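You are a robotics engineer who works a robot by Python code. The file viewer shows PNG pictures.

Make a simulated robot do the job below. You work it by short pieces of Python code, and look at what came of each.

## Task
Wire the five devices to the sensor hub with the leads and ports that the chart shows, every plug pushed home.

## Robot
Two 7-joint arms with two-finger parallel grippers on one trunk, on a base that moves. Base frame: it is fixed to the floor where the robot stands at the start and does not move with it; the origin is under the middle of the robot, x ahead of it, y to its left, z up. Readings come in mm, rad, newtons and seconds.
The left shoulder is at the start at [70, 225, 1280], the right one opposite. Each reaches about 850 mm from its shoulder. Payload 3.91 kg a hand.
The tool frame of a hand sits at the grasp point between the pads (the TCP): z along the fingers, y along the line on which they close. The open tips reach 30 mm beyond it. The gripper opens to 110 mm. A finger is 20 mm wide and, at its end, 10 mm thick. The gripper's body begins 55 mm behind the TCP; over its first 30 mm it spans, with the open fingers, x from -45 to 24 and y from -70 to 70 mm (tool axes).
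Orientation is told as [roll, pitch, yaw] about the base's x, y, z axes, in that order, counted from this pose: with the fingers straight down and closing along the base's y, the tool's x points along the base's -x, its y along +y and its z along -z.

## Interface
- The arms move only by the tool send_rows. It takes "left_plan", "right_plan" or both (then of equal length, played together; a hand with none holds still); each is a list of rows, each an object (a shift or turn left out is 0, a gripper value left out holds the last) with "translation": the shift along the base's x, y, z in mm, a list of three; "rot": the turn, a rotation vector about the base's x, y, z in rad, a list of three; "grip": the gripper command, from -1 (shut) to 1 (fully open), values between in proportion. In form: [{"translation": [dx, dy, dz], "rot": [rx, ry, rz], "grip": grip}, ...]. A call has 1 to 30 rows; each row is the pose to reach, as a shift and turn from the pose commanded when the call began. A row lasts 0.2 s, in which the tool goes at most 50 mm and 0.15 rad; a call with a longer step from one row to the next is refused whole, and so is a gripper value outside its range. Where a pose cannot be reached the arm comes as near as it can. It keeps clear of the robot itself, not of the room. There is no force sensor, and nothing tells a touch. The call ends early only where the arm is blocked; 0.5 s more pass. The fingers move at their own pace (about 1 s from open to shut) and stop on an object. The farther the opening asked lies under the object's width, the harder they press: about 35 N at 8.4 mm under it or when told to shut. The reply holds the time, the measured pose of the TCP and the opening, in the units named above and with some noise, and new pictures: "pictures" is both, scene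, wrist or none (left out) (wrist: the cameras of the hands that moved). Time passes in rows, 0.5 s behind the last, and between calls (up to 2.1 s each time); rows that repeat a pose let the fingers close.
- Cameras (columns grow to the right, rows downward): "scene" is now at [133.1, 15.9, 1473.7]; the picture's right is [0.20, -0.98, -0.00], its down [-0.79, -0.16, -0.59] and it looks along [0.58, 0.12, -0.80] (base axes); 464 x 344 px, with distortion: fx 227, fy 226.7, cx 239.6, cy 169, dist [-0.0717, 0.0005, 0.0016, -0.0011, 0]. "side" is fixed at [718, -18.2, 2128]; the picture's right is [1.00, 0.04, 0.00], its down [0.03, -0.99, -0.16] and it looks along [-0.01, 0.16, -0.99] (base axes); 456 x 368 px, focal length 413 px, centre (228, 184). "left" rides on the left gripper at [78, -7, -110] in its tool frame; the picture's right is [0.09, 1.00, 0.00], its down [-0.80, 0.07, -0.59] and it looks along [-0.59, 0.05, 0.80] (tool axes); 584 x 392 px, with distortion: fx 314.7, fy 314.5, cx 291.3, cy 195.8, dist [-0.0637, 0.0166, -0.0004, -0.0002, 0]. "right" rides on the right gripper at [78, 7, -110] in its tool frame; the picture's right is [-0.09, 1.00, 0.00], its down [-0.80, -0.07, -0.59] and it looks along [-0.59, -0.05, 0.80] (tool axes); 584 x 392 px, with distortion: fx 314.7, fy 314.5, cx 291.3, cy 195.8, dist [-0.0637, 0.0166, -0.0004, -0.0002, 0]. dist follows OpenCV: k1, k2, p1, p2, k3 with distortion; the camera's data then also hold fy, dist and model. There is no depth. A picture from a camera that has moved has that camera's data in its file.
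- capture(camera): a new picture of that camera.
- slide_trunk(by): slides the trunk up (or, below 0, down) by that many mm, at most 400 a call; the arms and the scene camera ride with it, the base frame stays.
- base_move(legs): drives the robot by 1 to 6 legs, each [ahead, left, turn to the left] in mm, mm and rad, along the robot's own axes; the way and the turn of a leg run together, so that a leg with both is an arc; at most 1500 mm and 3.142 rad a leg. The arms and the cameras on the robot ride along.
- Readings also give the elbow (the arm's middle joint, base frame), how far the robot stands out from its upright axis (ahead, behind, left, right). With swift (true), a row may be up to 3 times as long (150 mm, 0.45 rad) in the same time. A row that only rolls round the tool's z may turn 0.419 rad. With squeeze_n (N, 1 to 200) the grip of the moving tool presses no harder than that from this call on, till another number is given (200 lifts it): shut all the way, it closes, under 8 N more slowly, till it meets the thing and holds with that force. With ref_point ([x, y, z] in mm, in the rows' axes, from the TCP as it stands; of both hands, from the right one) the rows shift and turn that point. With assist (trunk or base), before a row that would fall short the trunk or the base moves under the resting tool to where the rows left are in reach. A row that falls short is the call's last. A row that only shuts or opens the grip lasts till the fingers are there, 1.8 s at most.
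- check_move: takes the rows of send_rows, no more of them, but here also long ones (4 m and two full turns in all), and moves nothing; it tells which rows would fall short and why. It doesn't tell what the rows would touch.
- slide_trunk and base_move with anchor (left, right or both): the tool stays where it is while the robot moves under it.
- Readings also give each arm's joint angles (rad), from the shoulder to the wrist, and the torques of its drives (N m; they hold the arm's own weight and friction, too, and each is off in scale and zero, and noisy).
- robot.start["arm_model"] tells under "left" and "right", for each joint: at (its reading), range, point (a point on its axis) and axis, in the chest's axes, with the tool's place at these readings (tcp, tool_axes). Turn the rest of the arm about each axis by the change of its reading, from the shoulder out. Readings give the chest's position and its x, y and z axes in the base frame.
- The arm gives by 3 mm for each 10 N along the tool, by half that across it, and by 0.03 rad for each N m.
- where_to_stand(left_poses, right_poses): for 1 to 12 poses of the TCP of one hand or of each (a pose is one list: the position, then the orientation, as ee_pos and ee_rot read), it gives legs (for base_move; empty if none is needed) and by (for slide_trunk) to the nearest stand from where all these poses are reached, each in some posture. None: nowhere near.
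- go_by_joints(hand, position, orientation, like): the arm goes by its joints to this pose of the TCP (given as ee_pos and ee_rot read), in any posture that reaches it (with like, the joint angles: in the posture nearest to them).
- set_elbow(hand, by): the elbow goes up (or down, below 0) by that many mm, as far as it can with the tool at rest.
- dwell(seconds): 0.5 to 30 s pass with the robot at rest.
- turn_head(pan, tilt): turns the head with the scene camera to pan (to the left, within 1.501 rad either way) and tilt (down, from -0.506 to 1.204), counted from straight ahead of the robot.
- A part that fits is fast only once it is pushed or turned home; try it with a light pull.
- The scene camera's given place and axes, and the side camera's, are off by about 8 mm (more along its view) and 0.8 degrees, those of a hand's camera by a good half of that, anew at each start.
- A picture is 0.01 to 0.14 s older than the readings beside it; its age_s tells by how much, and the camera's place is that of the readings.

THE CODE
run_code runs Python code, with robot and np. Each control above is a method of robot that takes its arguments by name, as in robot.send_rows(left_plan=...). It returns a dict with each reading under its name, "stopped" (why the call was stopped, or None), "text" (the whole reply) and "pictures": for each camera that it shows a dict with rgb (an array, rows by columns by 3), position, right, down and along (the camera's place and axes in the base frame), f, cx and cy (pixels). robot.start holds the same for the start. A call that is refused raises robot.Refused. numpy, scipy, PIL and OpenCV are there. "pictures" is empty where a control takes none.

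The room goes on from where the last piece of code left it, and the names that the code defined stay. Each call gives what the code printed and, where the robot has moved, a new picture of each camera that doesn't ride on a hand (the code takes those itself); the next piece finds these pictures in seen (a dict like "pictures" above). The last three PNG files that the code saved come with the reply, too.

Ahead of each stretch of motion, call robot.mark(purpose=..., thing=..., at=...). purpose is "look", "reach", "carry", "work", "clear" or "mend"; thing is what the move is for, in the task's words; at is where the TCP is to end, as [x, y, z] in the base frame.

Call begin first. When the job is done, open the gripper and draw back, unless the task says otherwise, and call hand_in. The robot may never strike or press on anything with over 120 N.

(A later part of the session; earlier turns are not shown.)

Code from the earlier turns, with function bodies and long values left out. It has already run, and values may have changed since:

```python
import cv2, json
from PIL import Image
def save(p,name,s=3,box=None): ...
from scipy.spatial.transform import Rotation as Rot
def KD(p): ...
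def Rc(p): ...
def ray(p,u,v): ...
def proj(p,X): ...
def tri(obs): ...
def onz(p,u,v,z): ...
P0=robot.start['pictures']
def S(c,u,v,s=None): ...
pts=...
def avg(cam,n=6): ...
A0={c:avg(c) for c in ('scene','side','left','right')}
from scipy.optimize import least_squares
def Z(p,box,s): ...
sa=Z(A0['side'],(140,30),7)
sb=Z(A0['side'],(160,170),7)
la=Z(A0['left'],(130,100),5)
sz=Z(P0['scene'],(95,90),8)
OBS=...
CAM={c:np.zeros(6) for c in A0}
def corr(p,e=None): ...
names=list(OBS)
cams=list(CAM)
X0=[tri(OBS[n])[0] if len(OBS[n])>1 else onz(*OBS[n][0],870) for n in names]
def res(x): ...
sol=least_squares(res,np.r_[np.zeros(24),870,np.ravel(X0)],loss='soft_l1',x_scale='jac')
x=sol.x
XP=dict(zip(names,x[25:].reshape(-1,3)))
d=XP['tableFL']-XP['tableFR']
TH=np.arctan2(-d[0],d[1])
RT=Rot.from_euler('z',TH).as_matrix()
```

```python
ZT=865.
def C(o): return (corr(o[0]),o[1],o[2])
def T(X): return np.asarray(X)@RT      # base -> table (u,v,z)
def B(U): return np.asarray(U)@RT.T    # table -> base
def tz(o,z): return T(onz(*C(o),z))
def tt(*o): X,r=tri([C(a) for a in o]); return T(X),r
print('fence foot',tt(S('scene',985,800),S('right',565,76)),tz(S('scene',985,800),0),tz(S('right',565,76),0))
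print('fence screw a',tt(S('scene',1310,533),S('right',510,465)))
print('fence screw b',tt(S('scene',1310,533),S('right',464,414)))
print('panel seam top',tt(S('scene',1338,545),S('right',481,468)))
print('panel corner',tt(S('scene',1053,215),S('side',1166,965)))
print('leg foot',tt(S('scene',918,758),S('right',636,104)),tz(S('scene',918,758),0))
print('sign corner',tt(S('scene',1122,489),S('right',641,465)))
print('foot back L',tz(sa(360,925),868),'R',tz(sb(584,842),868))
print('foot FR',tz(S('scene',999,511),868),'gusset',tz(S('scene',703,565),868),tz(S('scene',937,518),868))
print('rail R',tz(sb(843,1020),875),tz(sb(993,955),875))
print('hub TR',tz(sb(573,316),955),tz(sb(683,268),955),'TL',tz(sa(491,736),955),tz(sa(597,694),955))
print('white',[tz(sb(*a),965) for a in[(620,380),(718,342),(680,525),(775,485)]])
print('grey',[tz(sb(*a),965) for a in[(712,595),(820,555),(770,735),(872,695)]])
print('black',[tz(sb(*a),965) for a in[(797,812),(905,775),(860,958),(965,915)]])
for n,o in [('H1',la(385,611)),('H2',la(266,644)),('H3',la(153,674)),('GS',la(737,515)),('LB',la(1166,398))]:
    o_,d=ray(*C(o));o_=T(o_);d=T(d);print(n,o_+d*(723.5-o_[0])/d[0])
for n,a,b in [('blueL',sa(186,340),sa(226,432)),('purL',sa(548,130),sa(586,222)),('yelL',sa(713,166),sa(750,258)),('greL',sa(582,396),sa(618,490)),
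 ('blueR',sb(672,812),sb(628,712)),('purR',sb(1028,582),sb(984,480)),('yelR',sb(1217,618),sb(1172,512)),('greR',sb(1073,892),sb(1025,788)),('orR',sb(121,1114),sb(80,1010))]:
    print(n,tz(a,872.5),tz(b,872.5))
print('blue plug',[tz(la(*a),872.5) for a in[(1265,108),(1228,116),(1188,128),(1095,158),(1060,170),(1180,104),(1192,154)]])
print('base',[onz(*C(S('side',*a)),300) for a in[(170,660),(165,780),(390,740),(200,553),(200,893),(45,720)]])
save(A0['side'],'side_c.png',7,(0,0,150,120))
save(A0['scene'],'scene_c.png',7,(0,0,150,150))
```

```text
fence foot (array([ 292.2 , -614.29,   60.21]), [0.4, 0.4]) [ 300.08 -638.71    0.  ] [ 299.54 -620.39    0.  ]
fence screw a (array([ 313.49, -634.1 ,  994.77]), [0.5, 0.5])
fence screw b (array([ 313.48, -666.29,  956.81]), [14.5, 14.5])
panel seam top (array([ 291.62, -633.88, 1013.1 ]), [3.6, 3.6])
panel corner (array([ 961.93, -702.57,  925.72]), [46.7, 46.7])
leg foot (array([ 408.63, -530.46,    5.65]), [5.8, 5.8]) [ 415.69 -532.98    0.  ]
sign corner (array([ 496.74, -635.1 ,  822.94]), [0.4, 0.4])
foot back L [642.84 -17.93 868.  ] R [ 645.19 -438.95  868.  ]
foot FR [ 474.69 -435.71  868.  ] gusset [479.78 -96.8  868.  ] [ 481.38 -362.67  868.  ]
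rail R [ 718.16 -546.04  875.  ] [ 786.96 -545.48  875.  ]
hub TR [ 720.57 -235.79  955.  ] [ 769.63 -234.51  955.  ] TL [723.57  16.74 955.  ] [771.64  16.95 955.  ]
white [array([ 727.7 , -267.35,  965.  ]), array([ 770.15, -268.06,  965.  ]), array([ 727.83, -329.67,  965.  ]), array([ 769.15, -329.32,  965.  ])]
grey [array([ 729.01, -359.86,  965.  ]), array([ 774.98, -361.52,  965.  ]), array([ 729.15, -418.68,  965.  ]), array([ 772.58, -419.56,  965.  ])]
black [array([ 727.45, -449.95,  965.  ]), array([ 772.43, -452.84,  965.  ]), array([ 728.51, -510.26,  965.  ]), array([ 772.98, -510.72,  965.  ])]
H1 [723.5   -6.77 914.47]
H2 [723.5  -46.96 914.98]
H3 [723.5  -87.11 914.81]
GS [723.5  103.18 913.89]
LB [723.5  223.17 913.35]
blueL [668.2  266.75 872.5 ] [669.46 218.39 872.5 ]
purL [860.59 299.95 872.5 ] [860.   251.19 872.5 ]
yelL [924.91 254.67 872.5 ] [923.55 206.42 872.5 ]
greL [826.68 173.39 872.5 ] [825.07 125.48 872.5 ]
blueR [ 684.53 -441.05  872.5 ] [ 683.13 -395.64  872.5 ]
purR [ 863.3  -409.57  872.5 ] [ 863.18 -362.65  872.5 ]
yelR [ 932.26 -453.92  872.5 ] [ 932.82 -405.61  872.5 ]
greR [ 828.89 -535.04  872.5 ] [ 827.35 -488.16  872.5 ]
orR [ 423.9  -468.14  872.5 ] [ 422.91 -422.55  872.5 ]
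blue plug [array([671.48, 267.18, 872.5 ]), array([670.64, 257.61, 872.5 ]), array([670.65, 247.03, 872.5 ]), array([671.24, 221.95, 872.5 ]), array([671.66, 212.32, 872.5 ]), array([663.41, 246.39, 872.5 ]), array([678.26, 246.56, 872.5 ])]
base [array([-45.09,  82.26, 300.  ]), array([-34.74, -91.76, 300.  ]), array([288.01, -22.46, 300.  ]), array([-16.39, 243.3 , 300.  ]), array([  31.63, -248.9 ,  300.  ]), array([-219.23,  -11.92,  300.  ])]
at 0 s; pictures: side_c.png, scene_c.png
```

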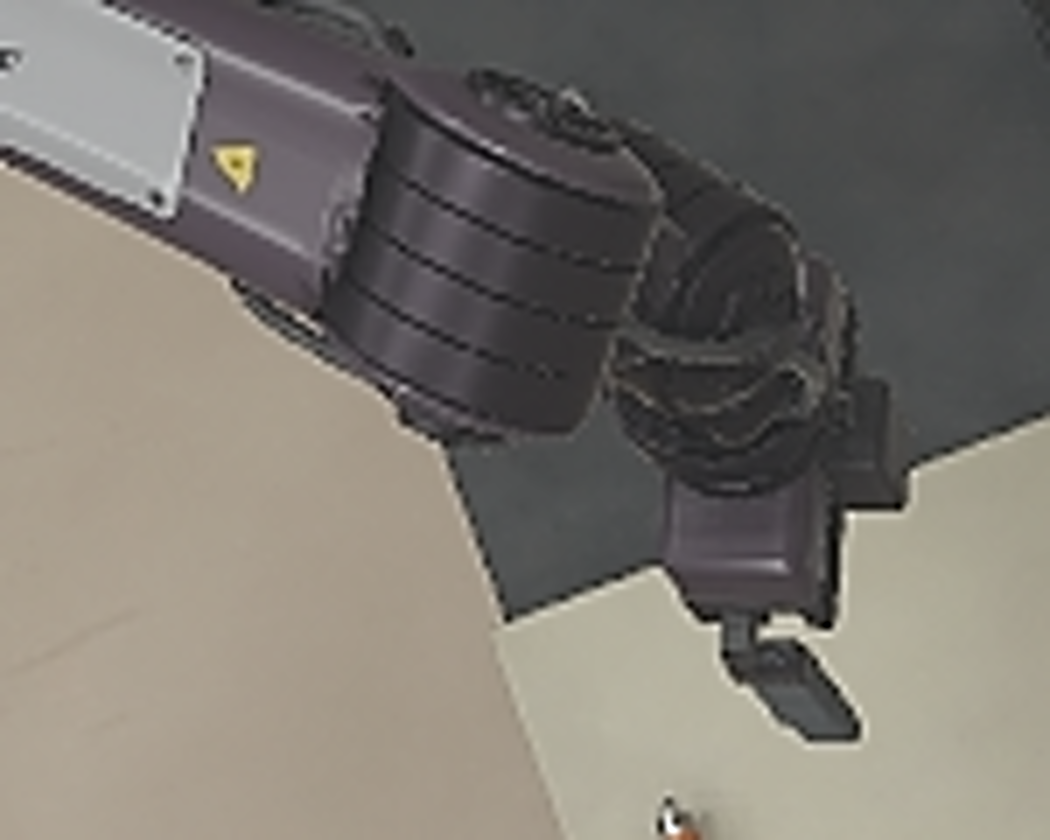

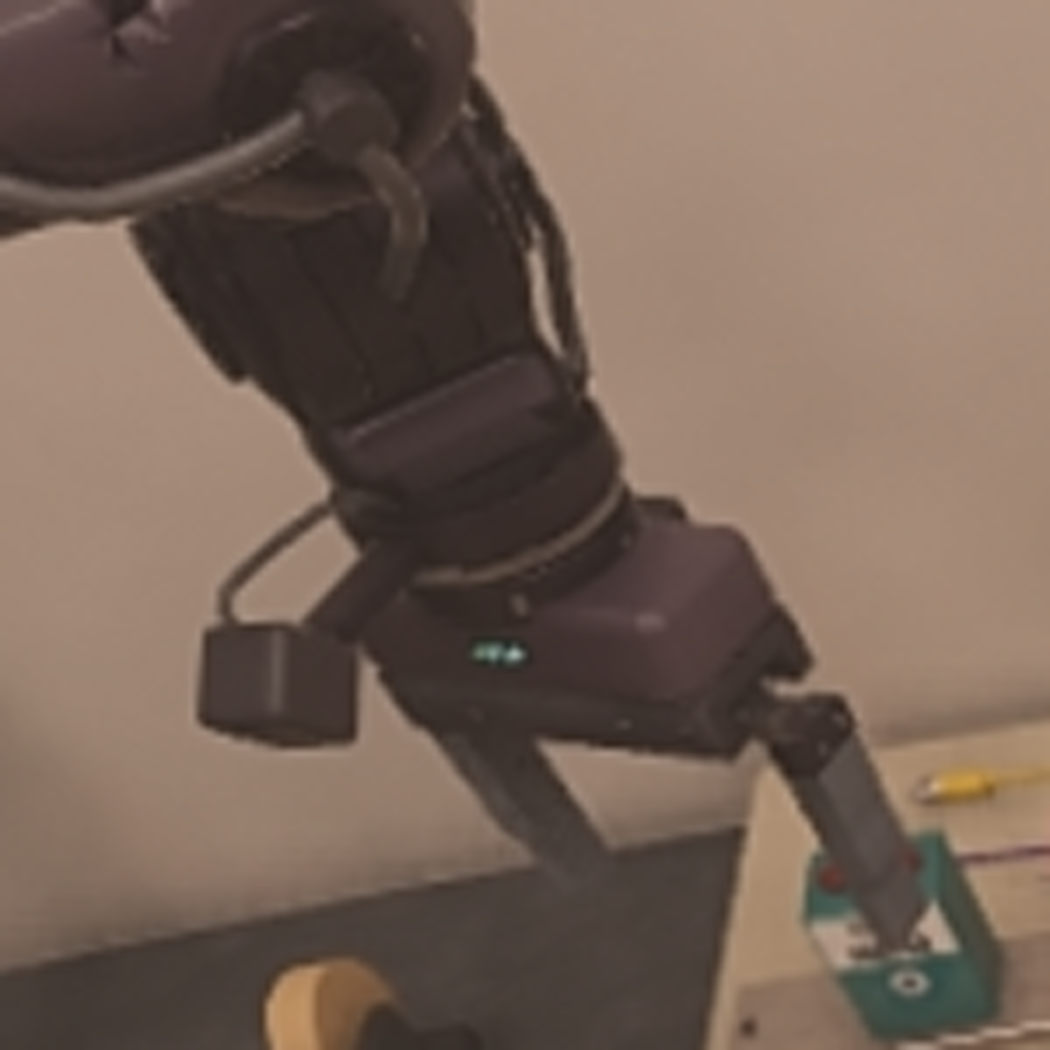

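```python
AM={h:{k:np.array(v,float) for k,v in robot.start['arm_model'][h].items()} for h in('left','right')}
for h in AM:
    m=AM[h]; m['axis']/=np.linalg.norm(m['axis'],axis=1)[:,None]
    U_,_,V_=np.linalg.svd(m['tool_axes'].T); m['R']=U_@V_
    m['K']=np.array([[[0,-a[2],a[1]],[a[2],0,-a[0]],[-a[1],a[0],0]] for a in m['axis']]); m['K2']=m['K']@m['K']
def fk(h,q):
    m=AM[h];R=np.eye(3);t=np.zeros(3);P=np.zeros((7,3));A=np.zeros((7,3))
    dq=q-m['at'];s=np.sin(dq);c=1-np.cos(dq)
    for i in range(7):
        P[i]=R@m['point'][i]+t;A[i]=R@m['axis'][i]
        Ri=np.eye(3)+s[i]*m['K'][i]+c[i]*m['K2'][i]
        t=t+R@(m['point'][i]-Ri@m['point'][i]);R=R@Ri
    return R@m['tcp']+t,R@m['R'],P,A
def rv(R):
    w=np.array([R[2,1]-R[1,2],R[0,2]-R[2,0],R[1,0]-R[0,1]])/2;s=np.linalg.norm(w);c=(np.trace(R)-1)/2
    if s<1e-6: return w if c>0 else Rot.from_matrix(R).as_rotvec()
    return w/s*np.arctan2(s,c)
def jac(p,P,A): return np.vstack([np.cross(A,p-P).T/300,A.T])
def ik(h,p,R,q0,it=60,lim=0.03):
    q=np.array(q0,float);lo=AM[h]['range'][:,0]+lim;hi=AM[h]['range'][:,1]-lim
    for _ in range(it):
        pp,RR,P,A=fk(h,q);e=np.r_[(p-pp)/300,rv(R@RR.T)]
        if np.abs(e).max()<2e-4: return q,True
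        J=jac(pp,P,A);dq=J.T@np.linalg.solve(J@J.T+1e-4*np.eye(6),e)
        bad=((q>=hi-1e-9)&(dq>0))|((q<=lo+1e-9)&(dq<0))
        if bad.any():
            J[:,bad]=0;dq=J.T@np.linalg.solve(J@J.T+1e-4*np.eye(6),e)
        n=np.abs(dq).max()
        if n>.4:dq*=.4/n
        q=np.clip(q+dq,lo,hi)
    return q,False
def family(h,p,R,q0,step=.08,n=45):
    out=[q0]
    lo=AM[h]['range'][:,0]+.03;hi=AM[h]['range'][:,1]-.03
    for sg in(1,-1):
        q=q0.copy();prev=None;L=[]
        for _ in range(n):
            pp,RR,P,A=fk(h,q);nv=np.linalg.svd(jac(pp,P,A))[2][-1]
            if prev is None: nv=nv*sg*np.sign(nv[np.argmax(abs(nv))])
            elif nv@prev<0: nv=-nv
            prev=nv;q2=q+step*nv
            if (q2<lo).any() or (q2>hi).any():break
            q,ok=ik(h,p,R,q2,8)
            if not ok:break
            L.append(q)
        out=out+L if sg==1 else L[::-1]+out
    return out
RD=np.diag([-1.,1,-1])
def Rz(a): return Rot.from_euler('z',a).as_matrix()
def Rx(a): return Rot.from_euler('x',a).as_matrix()
def Ry(a): return Rot.from_euler('y',a).as_matrix()
rad=np.radians
# obstacles in the table frame: (centre, half sizes, R)
def box(u0,u1,v0,v1,z0,z1): return (np.array([u0+u1,v0+v1,z0+z1])/2,np.array([u1-u0,v1-v0,z1-z0])/2,np.eye(3))
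OB={'chart':(np.array([549.+2,-228.7,1099.-1]),np.array([4,211,151.]),Ry(rad(30))),
 'gusL':box(478,640,-101,-93,865,1000),'gusR':box(478,640,-367,-359,865,1000),
 'gusL2':box(520,610,-101,-93,1000,1090),'gusR2':box(520,610,-367,-359,1000,1090),
 'hub':box(722,773,-236,18,865,956),'LB':box(722,773,192,255,865,978),'GS':box(722,773,72,136,865,982),
 'VS':box(722,773,-330,-266,865,980),'PV':box(722,773,-421,-358,865,995),'TA':box(722,773,-512,-449,865,975),
 'table':box(370,986,-566,351,835,865),'fence':box(-1500,1500,-800,-632,0,2300),'wall':box(1000,1200,-900,1500,0,2500)}
def dbox(X,b):
    d=np.abs((X-b[0])@b[2])-b[1]; return np.linalg.norm(np.maximum(d,0),axis=1)+np.minimum(d.max(1),0)
def grid(x,y,z): return np.array(np.meshgrid(x,y,z)).reshape(3,-1).T
HANDP=np.vstack([grid([-45,-20,0,24],np.linspace(-70,70,8),[-55,-85]),grid([-30,30],[-65,0,65],[-115])])
def spheres(h,q,st):
    # st=(u,v,heading,chest z) in the table frame
    p,R,P,A=fk(h,q);Rs=Rz(st[2]);o=np.array([st[0],st[1],st[3]])+Rs@[4.6,0,0]
    L=np.linspace(0,1,9)[:,None]
    parts=[('upper',P[1]+L*(P[3]-P[1]),55),('elbow',P[3][None],65),('fore',P[3]+L*(P[4]-P[3]),44),
      ('j5',P[4]+np.array([[-22],[22]])*A[4],46),('j56',P[4]+L[::2]*(P[5]-P[4]),42),('j67',P[5]+L[::2]*(p-R[:,2]*115-P[5]),40),
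      ('body',p+HANDP@R.T,0),('cam',p+np.array([[86,7 if h=='right' else -7,-121.]])@R.T,24)]
    return [(n,X@Rs.T+o,r) for n,X,r in parts]
def clear(h,q,st,skip=(),parts=None,full=False):
    sp=[s for s in spheres(h,q,st) if parts is None or s[0] in parts]
    X=np.vstack([s[1] for s in sp]);r=np.concatenate([[s[2]]*len(s[1]) for s in sp]);nm=sum([[s[0]]*len(s[1]) for s in sp],[])
    out=[]
    for k,b in OB.items():
        if k in skip: continue
        d=dbox(X,b)-r;i=d.argmin();out.append((round(float(d[i]),0),nm[i],k))
    out.sort()
    return out[:3] if full else out[0]
def tochest(st,p,R):
    Rs=Rz(st[2]);o=np.array([st[0],st[1],st[3]])+Rs@[4.6,0,0];return Rs.T@(p-o),Rs.T@R
ARM=('upper','elbow','fore','j5','j56','j67','cam')
rng=np.random.default_rng(0)
def solve(h,st,p,R,q0=None):
    pc,Rc_=tochest(st,p,R)
    for k in range(6):
        s=(AM[h]['at'] if q0 is None else q0)+(rng.normal(0,.5,7) if k else 0)
        q,ok=ik(h,pc,Rc_,s)
        if ok: return family(h,pc,Rc_,q)
    return []
SV={'LB':223,'GS':103.5,'H1':-7,'H2':-47,'H3':-87,'H5':-167,'H6':-207,'VS':-298,'PV':-389,'TA':-480}
import time;t0=time.time()
for st in[(250,-120,0,1440),(330,-120,0,1440)]:
  print(st)
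  for h,names_ in(('left',['GS','H1','H3','H6']),('right',['H2','H5','VS','PV','TA'])):
    for n in names_:
      for ph in(0,10):
        R=Ry(rad(ph))@RD;p=np.array([675,SV[n],914.5])-R[:,2]*24
        F=solve(h,st,p,R)
        if not F: print(h,n,ph,'none');continue
        cs=[clear(h,q,st,parts=ARM) for q in F];i=max(range(len(F)),key=lambda i:cs[i][0])
        print(h,n,ph,cs[i],F[i],'ok',sum(c[0]>10 for c in cs),'of',len(F))
print(time.time()-t0)
```

```text
(250, -120, 0, 1440)
left GS 0 none
left GS 10 none
left H1 0 none
left H1 10 none
left H3 0 none
left H3 10 (-19.0, 'cam', 'gusL2') [ 1.5  -0.01 -2.42  1.29 -0.77  0.32  2.96] ok 0 of 22
left H6 0 (-13.0, 'fore', 'chart') [ 1.23 -0.18 -2.    1.01 -1.09 -0.1   2.81] ok 0 of 57
left H6 10 none
right H2 0 (-11.0, 'fore', 'chart') [ 1.22 -0.13 -1.97  1.06 -1.1  -0.13  2.8 ] ok 0 of 54
right H2 10 none
right H5 0 none
right H5 10 none
right VS 0 (-6.0, 'fore', 'chart') [ 1.46  0.54 -2.27  1.61 -0.82 -0.12  2.63] ok 0 of 31
right VS 10 none
right PV 0 (-11.0, 'fore', 'chart') [ 1.59  0.67 -2.5   1.63 -0.66 -0.03  2.51] ok 0 of 35
right PV 10 none
right TA 0 none
right TA 10 none
(330, -120, 0, 1440)
left GS 0 (46.0, 'j67', 'GS') [ 1.58  0.66 -2.53  1.89 -0.64 -0.24  2.67] ok 35 of 35
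left GS 10 (33.0, 'j67', 'GS') [ 1.58  0.59 -2.51  1.76 -0.73  0.01  2.67] ok 26 of 26
left H1 0 (24.0, 'j5', 'chart') [ 0.97  0.61 -1.68  1.75 -1.18 -0.55  2.62] ok 18 of 25
left H1 10 (41.0, 'cam', 'chart') [ 1.29  0.46 -2.06  1.65 -1.04 -0.13  2.74] ok 22 of 22
left H3 0 (-25.0, 'cam', 'gusL2') [ 1.3   0.24 -2.09  1.65 -1.   -0.31  2.97] ok 0 of 16
left H3 10 (-19.0, 'cam', 'gusL2') [ 1.39  0.16 -2.2   1.54 -0.94  0.01  2.96] ok 0 of 16
left H6 0 (12.0, 'j5', 'chart') [ 1.08 -0.07 -1.83  1.28 -1.22 -0.4   2.91] ok 1 of 14
left H6 10 (34.0, 'j5', 'chart') [ 1.2  -0.15 -1.98  1.16 -1.15 -0.03  2.91] ok 9 of 14
right H2 0 (11.0, 'j5', 'chart') [ 1.1  -0.03 -1.85  1.33 -1.2  -0.39  2.93] ok 1 of 13
right H2 10 (29.0, 'cam', 'gusL2') [ 1.26 -0.13 -2.06  1.23 -1.08  0.03  2.97] ok 7 of 14
right H5 0 (15.0, 'j5', 'chart') [ 1.13  0.36 -1.88  1.66 -1.14 -0.44  2.83] ok 4 of 17
right H5 10 (35.0, 'cam', 'gusL2') [ 1.33  0.24 -2.11  1.56 -1.01 -0.06  2.89] ok 11 of 17
right VS 0 none
right VS 10 none
right PV 0 (-9.0, 'cam', 'gusR2') [ 1.59  0.82 -2.53  1.88 -0.64 -0.23  2.5 ] ok 0 of 38
right PV 10 (-8.0, 'cam', 'gusR2') [ 1.59  0.72 -2.52  1.75 -0.74  0.01  2.54] ok 0 of 27
right TA 0 (15.0, 'elbow', 'fence') [-0.13  0.76 -0.06  1.67 -1.43 -0.82  1.58] ok 1 of 43
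right TA 10 (-13.0, 'elbow', 'fence') [ 1.6   0.94 -2.53  1.67 -0.77  0.05  2.26] ok 0 of 32
3.7465269565582275
at 0 s; pictures: none, as the robot has not moved
```

```python
def draw(p,segs,s,box=None,name='o.png',gam=1):
    box=box or (0,0,p['rgb'].shape[1],p['rgb'].shape[0])
    im=cv2.resize(p['rgb'][box[1]:box[3],box[0]:box[2]],None,fx=s,fy=s,interpolation=cv2.INTER_CUBIC)
    if gam!=1: im=(255*(im/255.)**gam).astype(np.uint8)
    im=np.ascontiguousarray(im)
    for sg in segs:
        sg=np.atleast_2d(sg)
        if len(sg)>1: sg=np.vstack([np.linspace(a,b,8) for a,b in zip(sg[:-1],sg[1:])])
        uv=(proj(corr(p),B(sg))-box[:2]+.5)*s-.5
        if len(sg)==1: cv2.drawMarker(im,tuple(np.round(uv[0]).astype(int).tolist()),(255,0,255),cv2.MARKER_CROSS,9,1)
        else: cv2.polylines(im,[np.round(uv).astype(np.int32)],False,(0,255,0),1)
    Image.fromarray(im).save(name)
g=lambda v:[[480,v,868],[478,v,969],[624,v,1225],[644,v,868],[480,v,868]]
draw(A0['left'],[g(-97)],4,(0,20,220,330),'a.png',.8)
save(A0['side'],'b.png',12,(170,150,255,305))
save(A0['right'],'c.png',5,(420,120,584,290))
```

```text
at 0 s; pictures: a.png, b.png, c.png
```

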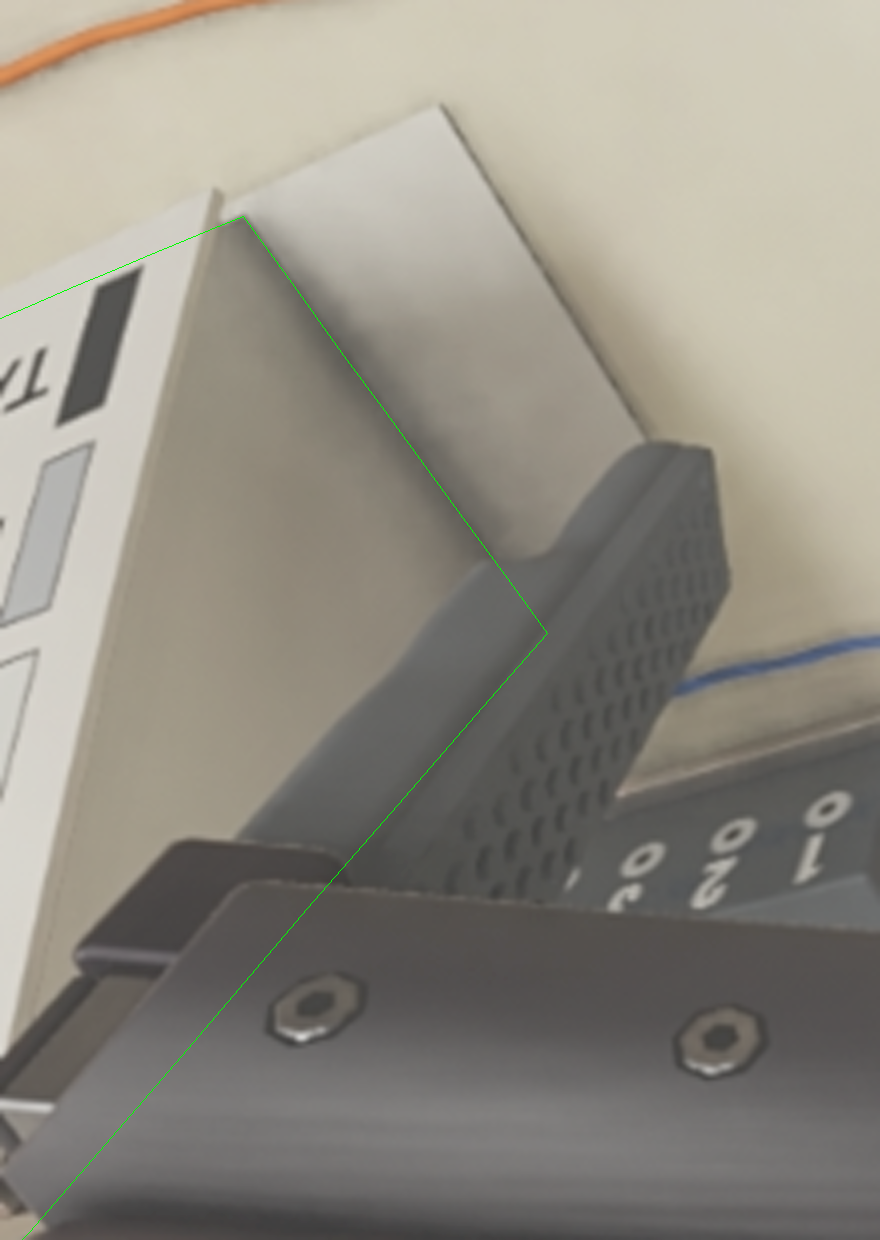

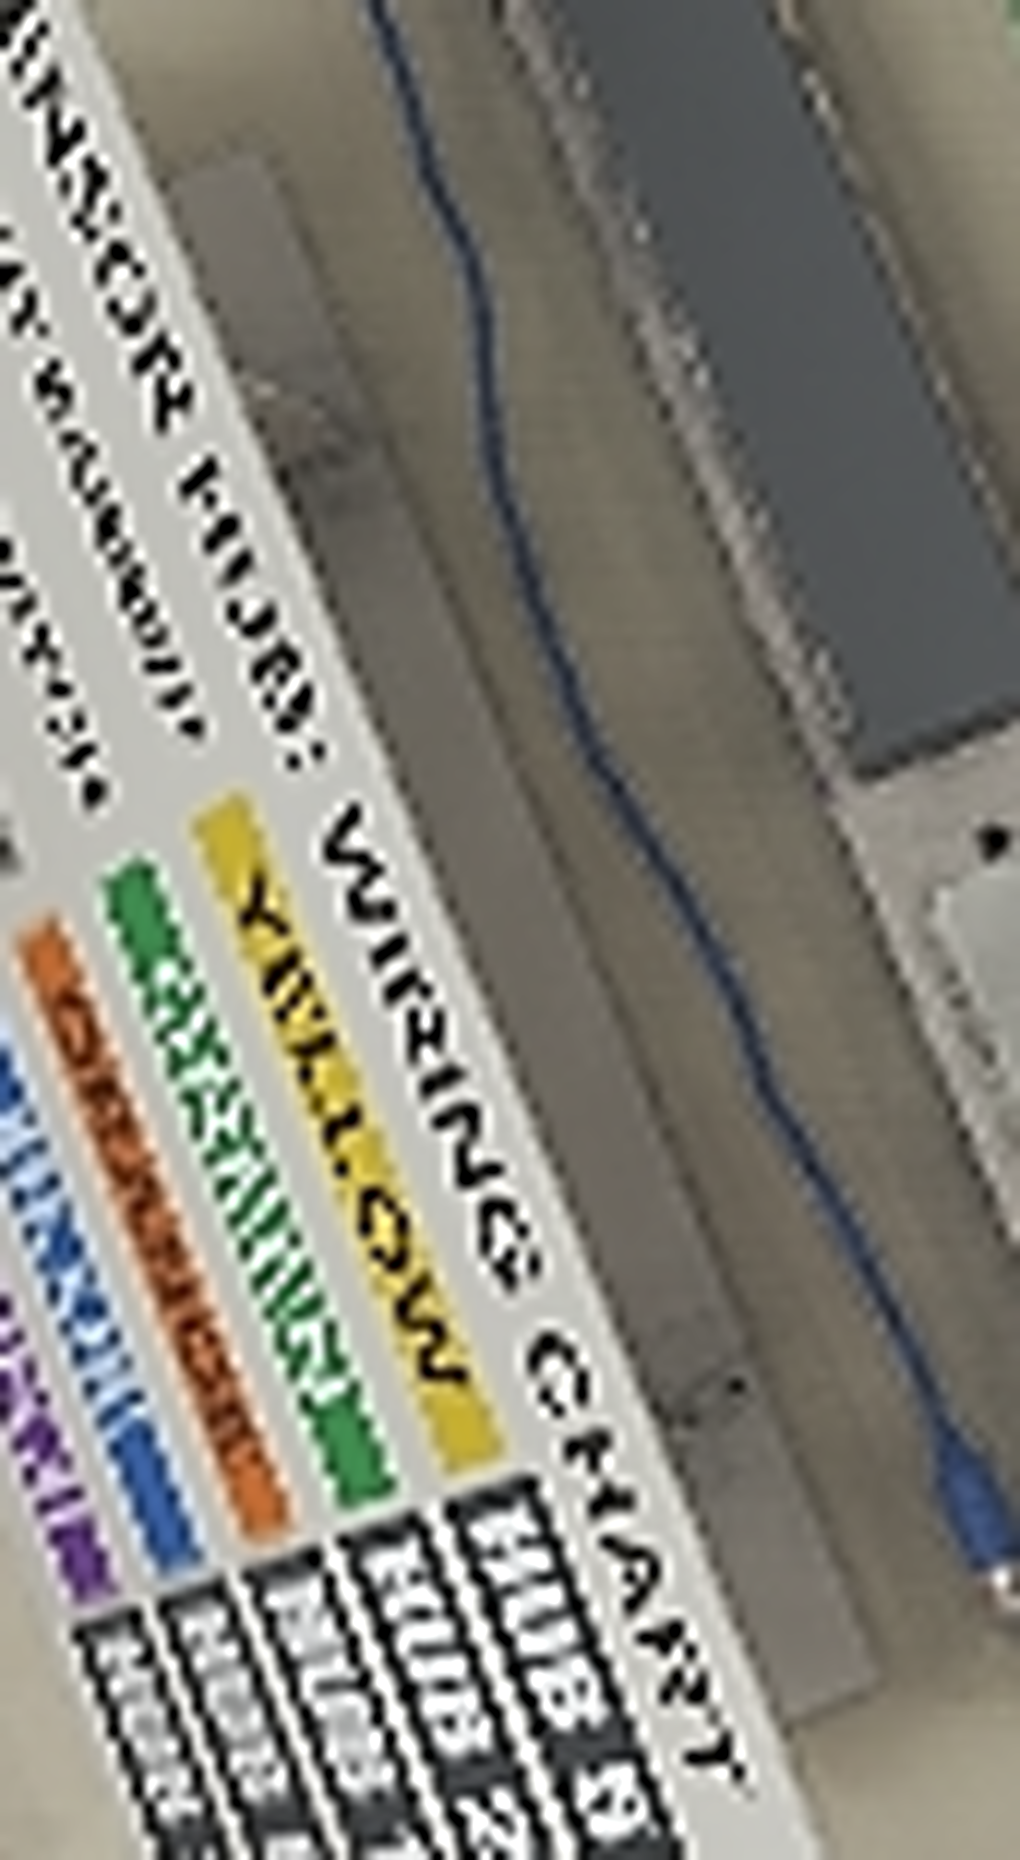

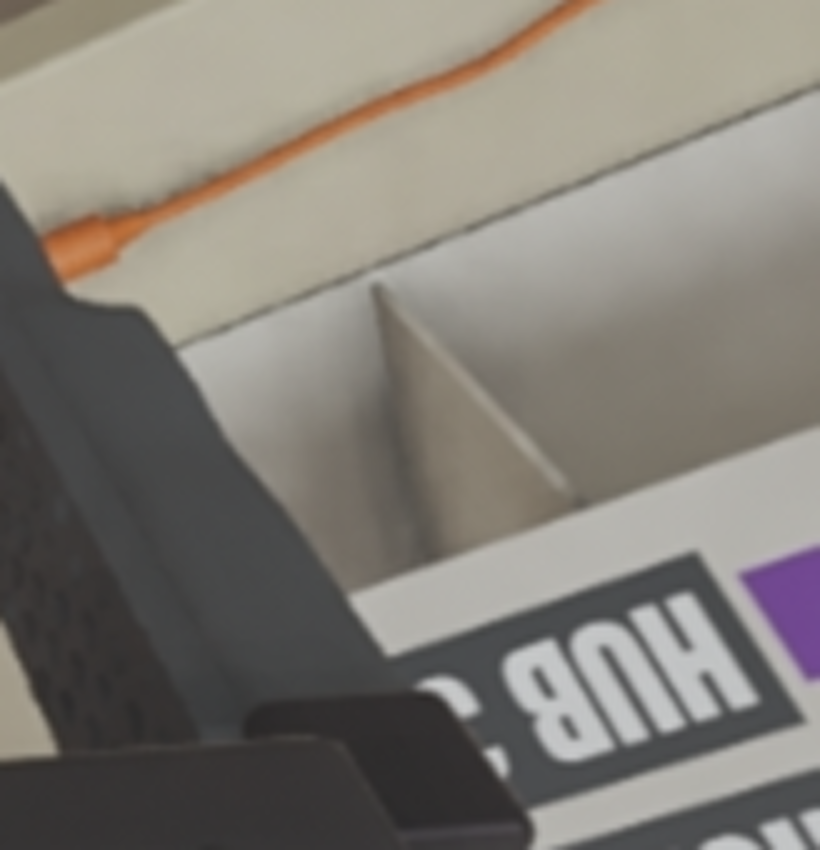

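```python
zb=Z(A0['side'],(170,150),12)
def onv(o,v):
    o_,d=ray(*C(o));o_=T(o_);d=T(d);return o_+d*(v-o_[1])/d[1]
def onu(o,u):
    o_,d=ray(*C(o));o_=T(o_);d=T(d);return o_+d*(u-o_[0])/d[0]
print(tz(zb(368,440),868),tz(zb(285,470),868))
for a in[(368,440),(320,412),(255,385)]: print(onv(zb(*a),-95))
print(tz(zb(740,1385),868))
za=Z(A0['left'],(0,20),4)
for a in[(240,838),(400,660),(485,565)]: print('hidden beyond',onv(za(*a),-95))
# gripper in the tool frame of the left hand
def toolcam(h):
    s=1 if h=='left' else -1
    return dict(position=np.array([78,-7*s,-110.]),right=np.array([0.09*s,1,0]),down=np.array([-.8,.07*s,-.59]),along=np.array([-.59,.05*s,.8]))
def eeR(r,h): return Rot.from_euler('xyz',r[h+'_ee_rot']).as_matrix()@RD
for h in('left','right'):
    R=eeR(robot.start,h);p=P0[h]
    print(h,R.T@(p['position']-robot.start[h+'_ee_pos']),np.round(R.T@Rc(p),4).tolist())
R=eeR(robot.start,'left');tp=np.array(robot.start['left_ee_pos'])
def tl(o,ax,val):
    o_,d=ray(*o);o_=R.T@(o_-tp);d=R.T@d;return o_+d*(val-o_[ax])/d[ax]
for a in[(122,483),(1035,543),(5,635),(1165,692)]: print('plate',tl(S('left',*a),0,24))
for a in[(355,265),(366,328),(245,490)]: print('finger -y',tl(S('left',*a),1,-55))
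for a in[(826,306),(803,370),(880,535)]: print('finger +y',tl(S('left',*a),1,55))
for a in[(325,262),(245,320),(125,458),(870,318),(935,378),(1045,538)]: print('finger outer',tl(S('left',*a),0,10))
```

```text
[ 641.21 -100.74  868.  ] [618.54 -99.99 868.  ]
[641.01 -95.   833.58]
[632.83 -95.   900.53]
[621.74 -95.   968.01]
[ 640.06 -358.36  868.  ]
hidden beyond [ 607.81  -95.   1021.71]
hidden beyond [608.51 -95.   936.55]
hidden beyond [608.64 -95.   875.9 ]
left [  78.31   -5.68 -111.82] [[0.0889, -0.8016, -0.5913], [0.996, 0.0716, 0.0527], [0.0001, -0.5936, 0.8047]]
right [  78.32    7.01 -109.24] [[-0.0874, -0.8017, -0.5914], [0.9962, -0.0694, -0.0532], [0.0017, -0.5938, 0.8046]]
plate [ 24.   -53.83 -61.87]
plate [ 24.    55.08 -62.54]
plate [ 24.   -53.35 -81.34]
plate [ 24.    57.8  -81.61]
finger -y [  8.81 -55.    27.98]
finger -y [-10.19 -55.    30.06]
finger -y [ -0.33 -55.   -39.  ]
finger +y [15.59 55.   12.95]
finger +y [-2.15 55.   13.15]
finger +y [ -3.06  55.   -37.82]
finger outer [ 10.   -61.46  26.02]
finger outer [ 10.   -68.23  -2.58]
finger outer [ 10.   -68.73 -43.93]
finger outer [10.   70.15 19.77]
finger outer [10.   75.25 -4.82]
finger outer [ 10.    73.16 -48.7 ]
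at 0 s; pictures: none, as the robot has not moved
```

```python
for k in('gusL','gusR','gusL2','gusR2'): OB.pop(k,None)
GP=np.array([[478,865],[642,865],[598,1185],[476,969.]])
def dprism(X,v):
    p=X[:,[0,2]];a=GP;b=np.roll(GP,-1,0);e=b-a
    w=p[:,None]-a;t=np.clip((w*e).sum(2)/(e*e).sum(1),0,1);d=np.linalg.norm(w-t[...,None]*e,axis=2).min(1)
    ins=((e[:,0]*w[...,1]-e[:,1]*w[...,0])>0).all(1);d=np.where(ins,0,d)
    return np.hypot(d,np.maximum(abs(X[:,1]-v)-3,0))
OB['gusL']=-98.;OB['gusR']=-360.
_db=dbox
def dob(X,b): return dprism(X,b) if isinstance(b,float) else _db(X,b)
def clear(h,q,st,skip=(),parts=None,full=False):
    sp=[s for s in spheres(h,q,st) if parts is None or s[0] in parts]
    X=np.vstack([s[1] for s in sp]);r=np.concatenate([[s[2]]*len(s[1]) for s in sp]);nm=sum([[s[0]]*len(s[1]) for s in sp],[])
    out=[]
    for k,b in OB.items():
        if k in skip: continue
        d=dob(X,b)-r;i=d.argmin();out.append((round(float(d[i])),nm[i],k))
    out.sort()
    return out[:3] if full else out[0]
SEEDS=[np.array([1.3,.3,-2.1,1.5,-1,-.2,0]),np.array([0.3,.8,-.6,1.5,-1.3,-.5,0]),np.array([-.3,2.1,.37,1.8,-1.3,.5,0]),np.array([.6,1.2,-1.2,1.2,-1.2,0,0])]
def solve(h,st,p,R):
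    # q7 left free, then wrapped
    pc,Rc_=tochest(st,p,R);m=AM[h];keep=m['range'][6].copy();m['range'][6]=[-20,20];F=[]
    try:
        for s in SEEDS:
            s=s.copy();pp,RR,P,A=fk(h,s);s[6]=rv(Rc_@RR.T)@A[6]
            q,ok=ik(h,pc,Rc_,s)
            if ok and (not F or min(np.abs(f[:6]-q[:6]).max() for f in F)>.15): F+=family(h,pc,Rc_,q,.12,30)
    finally: m['range'][6]=keep
    for f in F: f[6]=f[6]%(2*np.pi)
    return F
PL={'blueL':(671,235,90),'yelL':(925,222,90),'purL':(860,268,90),'greL':(826,141,90),'orL':(417,207,90),
    'yelR':(932,-422,-90),'purR':(863,-378,-90),'greR':(829,-503,-90),'orR':(423,-436,-90)}
def rep(h,st,n,p,R,thr=15):
    F=solve(h,st,p,R)
    if not F: print(' ',h,n,'none');return
    cs=[clear(h,q,st,parts=ARM[:-1]) for q in F];i=max(range(len(F)),key=lambda i:cs[i][0])
    ok=[q[6] for q,c in zip(F,cs) if c[0]>thr]
    print(' ',h,n,cs[i],F[i],'q7',np.round([min(ok),max(ok)],2) if ok else None,len(ok),len(F),clear(h,F[i],st,parts=('cam','body')))
for st in[(335,-110,0,1440),(335,-110,0,1370)]:
  print(st)
  for n,(u,v,y) in PL.items():
    R=Rz(rad(y))@RD;rep('left' if y>0 else 'right',st,n,np.array([u,v,897.]),R)
  for h,names_ in(('left',['LB','GS','H1','H3','H6']),('right',['H2','H5','VS','PV','TA'])):
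    for n in names_:
        R=Ry(rad(10))@RD;rep(h,st,n,np.array([680,SV[n],914.5])-R[:,2]*24,R)
```

```text
(335, -110, 0, 1440)
  left blueL (21, 'j67', 'LB') [ 1.43  0.99 -2.48  1.71 -0.56 -0.2   3.79] q7 [2.8  3.79] 32 32 (-19, 'body', 'LB')
  left yelL (33, 'j56', 'wall') [ 1.09  0.17 -2.26  0.15 -0.87  0.58  3.51] q7 [0.4  3.86] 38 38 (5, 'body', 'wall')
  left purL (54, 'j67', 'LB') [ 1.38  0.55 -2.52  0.96 -0.56  0.37  3.84] q7 [2.1  3.84] 34 34 (17, 'body', 'LB')
  left greL (21, 'j67', 'GS') [ 1.46  0.43 -2.52  1.26 -0.58  0.16  4.11] q7 [2.33 4.11] 35 35 (-17, 'body', 'GS')
  left orL (107, 'j67', 'table') [ 0.92  1.37 -2.52  2.11  0.02 -0.65  3.29] q7 [1.48 3.29] 32 32 (87, 'body', 'table')
  right yelR (26, 'j56', 'wall') [ 1.17  0.2  -2.42  0.35 -0.73  0.6   3.75] q7 [3.69 3.89] 4 36 (-2, 'body', 'wall')
  right purR (52, 'j67', 'PV') [ 1.42  0.38 -2.52  1.07 -0.58  0.28  4.05] q7 [3.49 4.05] 12 35 (20, 'body', 'PV')
  right greR (27, 'j67', 'TA') [ 1.39  0.68 -2.46  1.09 -0.59  0.27  3.77] q7 [2.55 3.77] 28 33 (-14, 'body', 'TA')
  right orR (24, 'j67', 'chart') [-0.94 -0.32  0.63  2.07 -0.68 -1.03  1.56] q7 [1.56 2.03] 7 34 (4, 'body', 'chart')
  left LB (36, 'j67', 'LB') [ 1.57  0.9  -2.48  1.69 -0.79  0.02  2.32] q7 [1.92 2.32] 20 20 (6, 'body', 'LB')
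  left GS (32, 'j67', 'GS') [ 1.57  0.57 -2.49  1.76 -0.73  0.01  2.7 ] q7 [2.27 2.7 ] 17 17 (2, 'body', 'GS')
  left H1 (57, 'j5', 'chart') [ 1.09  0.5  -1.78  1.6  -1.22 -0.27  2.65] q7 [2.55 3.01] 15 15 (9, 'body', 'GS')
  left H3 (47, 'j5', 'chart') [ 1.21  0.22 -1.95  1.48 -1.14 -0.14  2.84] q7 [2.65 3.23] 16 16 (-17, 'cam', 'gusL')
  left H6 (37, 'fore', 'chart') [ 1.19 -0.18 -1.97  1.11 -1.16 -0.02  2.9 ] q7 [2.74 3.26] 12 16 (5, 'body', 'VS')
  right H2 (40, 'j5', 'chart') [ 1.21 -0.07 -1.98  1.25 -1.14 -0.05  2.91] q7 [2.83 3.36] 12 17 (28, 'body', 'hub')
  right H5 (44, 'j5', 'chart') [ 1.28  0.29 -2.05  1.56 -1.06 -0.1   2.84] q7 [2.74 3.14] 11 16 (28, 'body', 'hub')
  right VS (34, 'j67', 'VS') [ 1.59  0.46 -2.53  1.76 -0.69  0.03  2.8 ] q7 [2.5 2.8] 10 17 (-10, 'body', 'PV')
  right PV (19, 'j67', 'PV') [ 1.57  0.76 -2.5   1.74 -0.76  0.01  2.49] q7 [2.43 2.49] 3 18 (-11, 'body', 'PV')
  right TA (-8, 'elbow', 'fence') [ 1.59  0.96 -2.51  1.65 -0.79  0.05  2.22] q7 None 0 21 (-11, 'body', 'PV')
(335, -110, 0, 1370)
  left blueL (21, 'j67', 'LB') [ 1.69  1.14 -2.53  1.91 -0.74 -0.2   3.8 ] q7 [3.38 3.8 ] 27 27 (-19, 'body', 'LB')
  left yelL (33, 'j56', 'wall') [ 1.48  0.43 -2.47  0.86 -0.74  0.48  3.83] q7 [2.23 3.83] 34 34 (5, 'body', 'wall')
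  left purL (54, 'j67', 'LB') [ 1.59  0.67 -2.5   1.19 -0.7   0.32  3.8 ] q7 [2.5 3.8] 34 34 (17, 'body', 'LB')
  left greL (21, 'j67', 'GS') [ 1.64  0.53 -2.49  1.46 -0.7   0.15  4.11] q7 [3.49 4.11] 20 20 (-17, 'body', 'GS')
  left orL (107, 'j67', 'table') [-1.08  1.79 -0.52  2.34  0.04 -0.67  3.31] q7 [1.96 3.31] 29 29 (87, 'body', 'table')
  right yelR (26, 'j56', 'wall') [ 1.49  0.36 -2.53  0.85 -0.69  0.52  3.91] q7 [3.51 3.91] 8 35 (-2, 'body', 'wall')
  right purR (52, 'j67', 'PV') [ 1.61  0.49 -2.49  1.29 -0.7   0.25  4.05] q7 [3.63 4.05] 11 22 (20, 'body', 'PV')
  right greR (27, 'j67', 'TA') [ 1.63  0.77 -2.53  1.31 -0.68  0.25  3.78] q7 [3.04 3.78] 8 24 (-14, 'body', 'TA')
  right orR (24, 'j67', 'chart') [-0.91 -0.36  0.83  2.27 -1.22 -1.09  1.96] q7 [1.96 2.19] 5 31 (4, 'body', 'chart')
  left LB (36, 'j67', 'LB') [ 1.81  1.01 -2.52  1.87 -0.95  0.04  2.34] q7 [2.13 2.58] 18 18 (6, 'body', 'LB')
  left GS (32, 'j67', 'GS') [ 1.79  0.63 -2.51  1.94 -0.82  0.07  2.76] q7 [2.51 2.76] 13 13 (2, 'body', 'GS')
  left H1 (56, 'j5', 'chart') [ 1.14  0.57 -1.63  1.77 -1.42 -0.25  2.77] q7 [2.77 3.13] 14 14 (9, 'body', 'GS')
  left H3 (47, 'j5', 'chart') [ 1.27  0.29 -1.79  1.65 -1.32 -0.14  2.92] q7 [2.88 3.36] 15 15 (-17, 'cam', 'gusL')
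  left H6 (36, 'j5', 'chart') [ 1.32 -0.12 -1.87  1.31 -1.27 -0.    3.01] q7 [2.92 3.31] 11 14 (5, 'body', 'VS')
  right H2 (34, 'j5', 'chart') [ 1.38 -0.02 -1.94  1.45 -1.2   0.04  3.05] q7 [3.02 3.55] 13 16 (28, 'body', 'hub')
  right H5 (40, 'j5', 'chart') [ 1.4   0.36 -1.96  1.75 -1.19 -0.06  2.94] q7 [2.92 3.26] 11 14 (28, 'body', 'hub')
  right VS (34, 'j5', 'chart') [ 1.72  0.61 -2.4   1.93 -0.88  0.04  2.8 ] q7 [2.65 2.83] 8 13 (-10, 'body', 'PV')
  right PV (16, 'elbow', 'fence') [ 1.8   0.84 -2.53  1.92 -0.88  0.05  2.54] q7 [2.54 2.54] 1 14 (-11, 'body', 'PV')
  right TA (31, 'elbow', 'fence') [-1.09  2.4   0.11  1.87 -0.53  0.22  2.45] q7 [2.41 2.54] 4 21 (-11, 'body', 'PV')
at 0 s; pictures: none, as the robot has not moved
```

```python
import os; print(os.cpu_count())
def fkb(h,Q):
    m=AM[h];N=len(Q);R=np.broadcast_to(np.eye(3),(N,3,3));t=np.zeros((N,3));P=np.zeros((N,7,3));A=np.zeros((N,7,3))
    dq=Q-m['at'];s=np.sin(dq);c=1-np.cos(dq)
    for i in range(7):
        P[:,i]=R@m['point'][i]+t;A[:,i]=R@m['axis'][i]
        R=R@(np.eye(3)+s[:,i,None,None]*m['K'][i]+c[:,i,None,None]*m['K2'][i])
        t=P[:,i]-R@m['point'][i]
    return R@m['tcp']+t,R@m['R'],P,A
def un(a): return a/np.linalg.norm(a,axis=-1,keepdims=True)
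GE={}
for h in AM:
    p,R,P,A=fk(h,np.zeros(7));print(h);print(P);print(A);print(p);print(R)
```

```text
2
left
[[  66.    154.9     0.4 ]
 [  66.    224.9     0.4 ]
 [  66.23  224.92  -89.56]
 [  86.85  224.91 -299.56]
 [  67.71  224.88 -584.66]
 [  67.96  224.92 -659.66]
 [  68.12  224.91 -714.66]]
[[ 0. -1. -0.]
 [ 1. -0.  0.]
 [-0. -0.  1.]
 [-0. -1.  0.]
 [ 1. -0.  0.]
 [ 0. -1.  0.]
 [-0.  0.  1.]]
[  68.5   224.93 -849.66]
[[-1.  0.  0.]
 [ 0.  1. -0.]
 [-0. -0. -1.]]
right
[[  66.   -155.1     0.4 ]
 [  66.   -225.1     0.4 ]
 [  66.25 -225.11  -89.6 ]
 [  86.92 -225.13 -299.52]
 [  67.82 -225.09 -584.66]
 [  68.06 -225.05 -659.59]
 [  68.19 -225.05 -714.59]]
[[ 0. -1. -0.]
 [-1.  0. -0.]
 [ 0. -0. -1.]
 [-0. -1.  0.]
 [-1.  0. -0.]
 [-0. -1. -0.]
 [ 0.  0. -1.]]
[  68.64 -225.02 -849.6 ]
[[-1.  0.  0.]
 [ 0.  1.  0.]
 [-0.  0. -1.]]
at 0 s; pictures: none, as the robot has not moved
```

```python
def allik(h,p,R,q7s,mg=.06):
    s=1 if h=='left' else -1;Sh=np.array([66,225*s,.4])
    a=-s*q7s   # turn about up (z6)
    z6=-R[:,2];x7=-R[:,0];y7=R[:,1]
    x6=np.cos(a)[:,None]*x7+np.sin(a)[:,None]*y7;y6=np.cross(z6,x6)
    P6=p+190*z6
    def f(x6,b):   # b: turn about y6 from frame 6 to frame 5
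        c=np.cos(b)[...,None];sn=np.sin(b)[...,None]
        x5=c*x6-sn*z6;z5=sn*x6+c*z6;P5=P6+75*z5;w=Sh-P5;wx=(w*x5).sum(-1);wp=np.linalg.norm(w-wx[...,None]*x5,axis=-1)
        return np.hypot(wx-20,wp-285)-300.67,x5,z5,P5,w,wx
    bs=np.linspace(-2,2,41);F=f(x6[:,None],np.broadcast_to(bs,(len(a),41)))[0]
    i,j=np.nonzero(F[:,:-1]*F[:,1:]<0)
    if not len(i): return np.zeros((0,7))
    lo,hi,fl,fh=bs[j],bs[j+1],F[i,j],F[i,j+1]
    for _ in range(4):
        b=lo-fl*(hi-lo)/(fh-fl);fb,x5,z5,P5,w,wx=f(x6[i],b);m=fb*fl>0
        lo,fl,hi,fh=np.where(m,b,lo),np.where(m,fb,fl),np.where(m,hi,b),np.where(m,fh,fb)
    z4=un(w-wx[:,None]*x5);y4=np.cross(z4,x5);E=P5+20*x5+285*z4
    q6=-b*s;q5=s*np.arctan2((np.cross(z4,z5)*x5).sum(1),(z4*z5).sum(1))
    d=Sh-E;g=np.arctan2((d*x5).sum(1),(d*z4).sum(1))+np.arctan2(20,300);q4=g
    z3=np.sin(g)[:,None]*x5+np.cos(g)[:,None]*z4;x3=np.cross(y4,z3)
    e=Rot.from_matrix(np.stack([x3,y4,z3],-1)).as_euler('YXZ')
    out=[]
    for ee in(e,np.c_[e[:,0]+np.pi,np.pi-e[:,1],e[:,2]+np.pi]):
        q1=(-ee[:,0]+2.2)%(2*np.pi)-2.2;q2=(s*ee[:,1]+2)%(2*np.pi)-2;q3=(s*ee[:,2]+np.pi)%(2*np.pi)-np.pi
        out.append(np.c_[q1,q2,q3,q4,q5,q6,q7s[i]])
    Q=np.vstack(out);r=AM[h]['range']
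    return Q[((Q[:,:6]>r[:6,0]+mg)&(Q[:,:6]<r[:6,1]-mg)).all(1)]
for h in AM:
    print(allik(h,AM[h]['tcp'],AM[h]['R'],AM[h]['at'][6:]),AM[h]['at'])
def clearb(h,Q,st,ob=None):
    if not len(Q): return np.zeros(0)
    p,R,P,A=fkb(h,Q);Rs=Rz(st[2]);o=np.array([st[0],st[1],st[3]])+Rs@[4.6,0,0]
    L=np.linspace(0,1,7)[None,:,None]
    X=np.concatenate([P[:,1:2]+L[:,2:]*(P[:,3:4]-P[:,1:2]),P[:,3:4],P[:,3:4]+L*(P[:,4:5]-P[:,3:4]),P[:,4:5]+22*A[:,4:5],P[:,4:5]-22*A[:,4:5],(P[:,4:5]+P[:,5:6])/2,P[:,5:6]],1)
    r=np.r_[[55]*5,65,[44]*7,46,46,42,42]
    X=(X@Rs.T+o).reshape(-1,3)
    return np.min([(dob(X,OB[k]).reshape(len(Q),-1)-r).min(1) for k in (ob or('chart','gusL','gusR','fence','wall','table'))],0)
Q7=np.arange(0,2*np.pi,.05)
def feas(h,st,p,R,thr=20):
    Q=allik(h,*tochest(st,p,R),Q7);c=clearb(h,Q,st);return Q[c>thr],c[c>thr]
def ivs(q):
    q=np.unique(q.round(2))
    if not len(q): return '-'
    br=np.nonzero(np.diff(q)>.11)[0];return ' '.join('%.1f-%.1f'%(a,b) for a,b in zip(q[np.r_[0,br+1]],q[np.r_[br,-1]]))
ROLL={'H3':-20,'PV':20}
def sockpose(n,ph=8,ro=None,u=680):
    ro=ROLL.get(n,0) if ro is None else ro
    R=Rx(rad(ro))@Ry(rad(ph))@RD;return np.array([u,SV[n],914.5])-R[:,2]*24,R
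def pickpose(n,ph=8,dy=0):
    u,v,y=PL[n];R=Rz(rad(y-np.sign(y)*dy))@Ry(rad(ph))@RD;return np.array([u,v,872.5])-R[:,2]*24,R
t0=time.time()
for st in[(335,-110,0,1440),(335,-30,0,1440),(335,-30,.35,1440),(335,-190,-.35,1440),(335,-30,.35,1360)]:
  print(st)
  for h in('left','right'):
    print('  ',h,{n:ivs(feas(h,st,*pickpose(n))[0][:,6]) for n in PL})
    print('  ',h,{n:ivs(feas(h,st,*sockpose(n))[0][:,6]) for n in SV})
print(time.time()-t0)
```

```text
[[-0.32  2.15  0.37  1.85 -1.4  -0.52  2.09]] [-0.32  2.15  0.37  1.85 -1.4   0.53  2.09]
[[-0.17  2.32  0.03  1.97 -1.07  0.59  2.21]] [-0.17  2.31  0.03  1.97 -1.07  0.59  2.21]
(335, -110, 0, 1440)
   left {'blueL': '0.0-2.2 2.8-3.7 4.8-5.0 6.0-6.2', 'yelL': '0.5-1.9 3.6-3.9', 'purL': '0.0-3.8 5.1-6.2', 'greL': '0.3-4.0 5.2-5.3', 'orL': '1.8-2.2 3.1-3.2 4.3-4.4', 'yelR': '-', 'purR': '-', 'greR': '-', 'orR': '-'}
   left {'LB': '0.0-0.6 1.9-2.3 3.3-3.4 5.0-6.2', 'GS': '0.0-0.9 2.3-2.7 5.5-6.2', 'H1': '0.6-1.2 2.5-3.0', 'H2': '2.6-3.1', 'H3': '2.1-2.9', 'H5': '2.8-3.1', 'H6': '2.8-3.0', 'VS': '-', 'PV': '-', 'TA': '-'}
   right {'blueL': '-', 'yelL': '-', 'purL': '-', 'greL': '-', 'orL': '-', 'yelR': '3.8-3.9', 'purR': '3.4-4.0 5.2-5.7', 'greR': '3.1-3.8 5.0-5.5', 'orR': '1.8-2.3'}
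   right {'LB': '-', 'GS': '-', 'H1': '2.9-3.0', 'H2': '2.9-3.1', 'H3': '3.0-3.0', 'H5': '2.8-3.1', 'H6': '2.7-3.0', 'VS': '2.5-2.8', 'PV': '3.2-3.4', 'TA': '3.2-3.4'}
(335, -30, 0, 1440)
   left {'blueL': '0.0-2.6 2.8-3.9 6.2-6.2', 'yelL': '0.2-2.5 3.4-4.0 5.5-5.6', 'purL': '0.0-4.0 5.2-6.2', 'greL': '0.5-4.2', 'orL': '1.6-1.8 2.8-3.4', 'yelR': '-', 'purR': '-', 'greR': '-', 'orR': '-'}
   left {'LB': '0.0-0.8 2.2-2.5 5.3-6.2', 'GS': '0.0-1.1 2.5-2.9 5.7-6.2', 'H1': '0.5-1.5 2.7-3.1', 'H2': '0.8-1.6 2.7-3.1', 'H3': '0.6-1.6 2.0-3.1', 'H5': '2.8-3.0', 'H6': '-', 'VS': '-', 'PV': '-', 'TA': '-'}
   right {'blueL': '-', 'yelL': '-', 'purL': '-', 'greL': '-', 'orL': '-', 'yelR': '-', 'purR': '3.3-3.9 5.2-5.6', 'greR': '3.0-3.6 5.1-5.2', 'orR': '2.0-2.4'}
   right {'LB': '-', 'GS': '2.9-3.0', 'H1': '2.9-3.1', 'H2': '2.8-3.1', 'H3': '3.0-3.2', 'H5': '2.6-2.9', 'H6': '2.5-2.8', 'VS': '2.4-2.5', 'PV': '3.0-3.3', 'TA': '1.6-1.9 3.0-3.5'}
(335, -30, 0.35, 1440)
   left {'blueL': '0.1-4.0', 'yelL': '-', 'purL': '0.7-1.9', 'greL': '1.2-4.0', 'orL': '0.9-3.5', 'yelR': '-', 'purR': '-', 'greR': '-', 'orR': '-'}
   left {'LB': '0.0-0.9 2.1-2.5 5.2-6.2', 'GS': '0.0-1.3 2.4-2.9 5.5-6.2', 'H1': '0.5-1.6 2.5-2.8', 'H2': '0.9-1.6 2.4-2.6', 'H3': '1.2-3.0', 'H5': '-', 'H6': '-', 'VS': '-', 'PV': '-', 'TA': '-'}
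   right {'blueL': '-', 'yelL': '-', 'purL': '-', 'greL': '-', 'orL': '0.0-0.8 5.9-6.2', 'yelR': '2.4-2.4 3.1-3.9', 'purR': '3.2-3.8 5.0-5.5', 'greR': '2.9-3.6 5.0-5.5', 'orR': '1.9-2.0 3.3-3.4'}
   right {'LB': '2.9-3.2', 'GS': '3.0-3.5', 'H1': '2.9-3.4', 'H2': '2.9-3.2', 'H3': '3.2-3.4', 'H5': '2.6-2.9', 'H6': '2.5-2.7', 'VS': '2.2-2.4 3.4-3.5', 'PV': '1.9-2.2 2.9-3.0', 'TA': '1.5-1.6 1.8-2.3 2.8-3.4'}
(335, -190, -0.35, 1440)
   left {'blueL': '2.5-3.0 3.5-3.6 4.5-4.8', 'yelL': '0.0-0.1 1.0-2.2 3.0-3.8 6.2-6.2', 'purL': '0.8-3.7 5.0-6.0', 'greL': '2.2-3.8 4.9-5.4', 'orL': '1.8-2.0 3.3-3.4', 'yelR': '-', 'purR': '-', 'greR': '-', 'orR': '0.0-0.5 6.1-6.2'}
   left {'LB': '1.5-1.7 1.9-2.4 2.9-3.4 4.7-6.2', 'GS': '0.0-0.0 1.9-2.2 3.2-3.5 5.0-5.0 6.0-6.2', 'H1': '2.3-2.7', 'H2': '2.5-2.9', 'H3': '1.9-2.5', 'H5': '2.8-3.2', 'H6': '2.9-3.4', 'VS': '3.0-3.5', 'PV': '-', 'TA': '-'}
   right {'blueL': '-', 'yelL': '-', 'purL': '-', 'greL': '-', 'orL': '-', 'yelR': '-', 'purR': '-', 'greR': '1.9-1.9 3.1-3.8', 'orR': '0.9-2.6'}
   right {'LB': '-', 'GS': '-', 'H1': '-', 'H2': '-', 'H3': '-', 'H5': '-', 'H6': '-', 'VS': '-', 'PV': '-', 'TA': '-'}
(335, -30, 0.35, 1360)
   left {'blueL': '0.4-2.0 3.5-4.0', 'yelL': '-', 'purL': '0.3-3.9 5.3-5.5 5.8-6.0', 'greL': '0.8-4.2', 'orL': '0.0-1.1 3.0-3.6 6.2-6.2', 'yelR': '-', 'purR': '-', 'greR': '-', 'orR': '-'}
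   left {'LB': '2.4-2.6', 'GS': '0.1-0.4 2.6-3.0', 'H1': '0.4-0.9 2.8-2.9', 'H2': '2.8-2.9', 'H3': '2.4-3.1', 'H5': '-', 'H6': '-', 'VS': '-', 'PV': '-', 'TA': '-'}
   right {'blueL': '-', 'yelL': '-', 'purL': '-', 'greL': '1.3-1.6', 'orL': '-', 'yelR': '3.3-3.6 5.0-5.0', 'purR': '3.5-3.6 4.8-5.2', 'greR': '3.0-3.3 3.5-3.9 4.5-5.0', 'orR': '3.1-3.5'}
   right {'LB': '3.1-3.6', 'GS': '3.2-3.7', 'H1': '3.2-3.5', 'H2': '3.1-3.4', 'H3': '3.4-3.5', 'H5': '2.9-2.9', 'H6': '2.7-2.8 2.9-3.0', 'VS': '2.5-2.8 3.1-3.3', 'PV': '2.3-2.4 2.6-2.9', 'TA': '1.8-3.0'}
0.7116241455078125
at 0 s; pictures: none, as the robot has not moved
```

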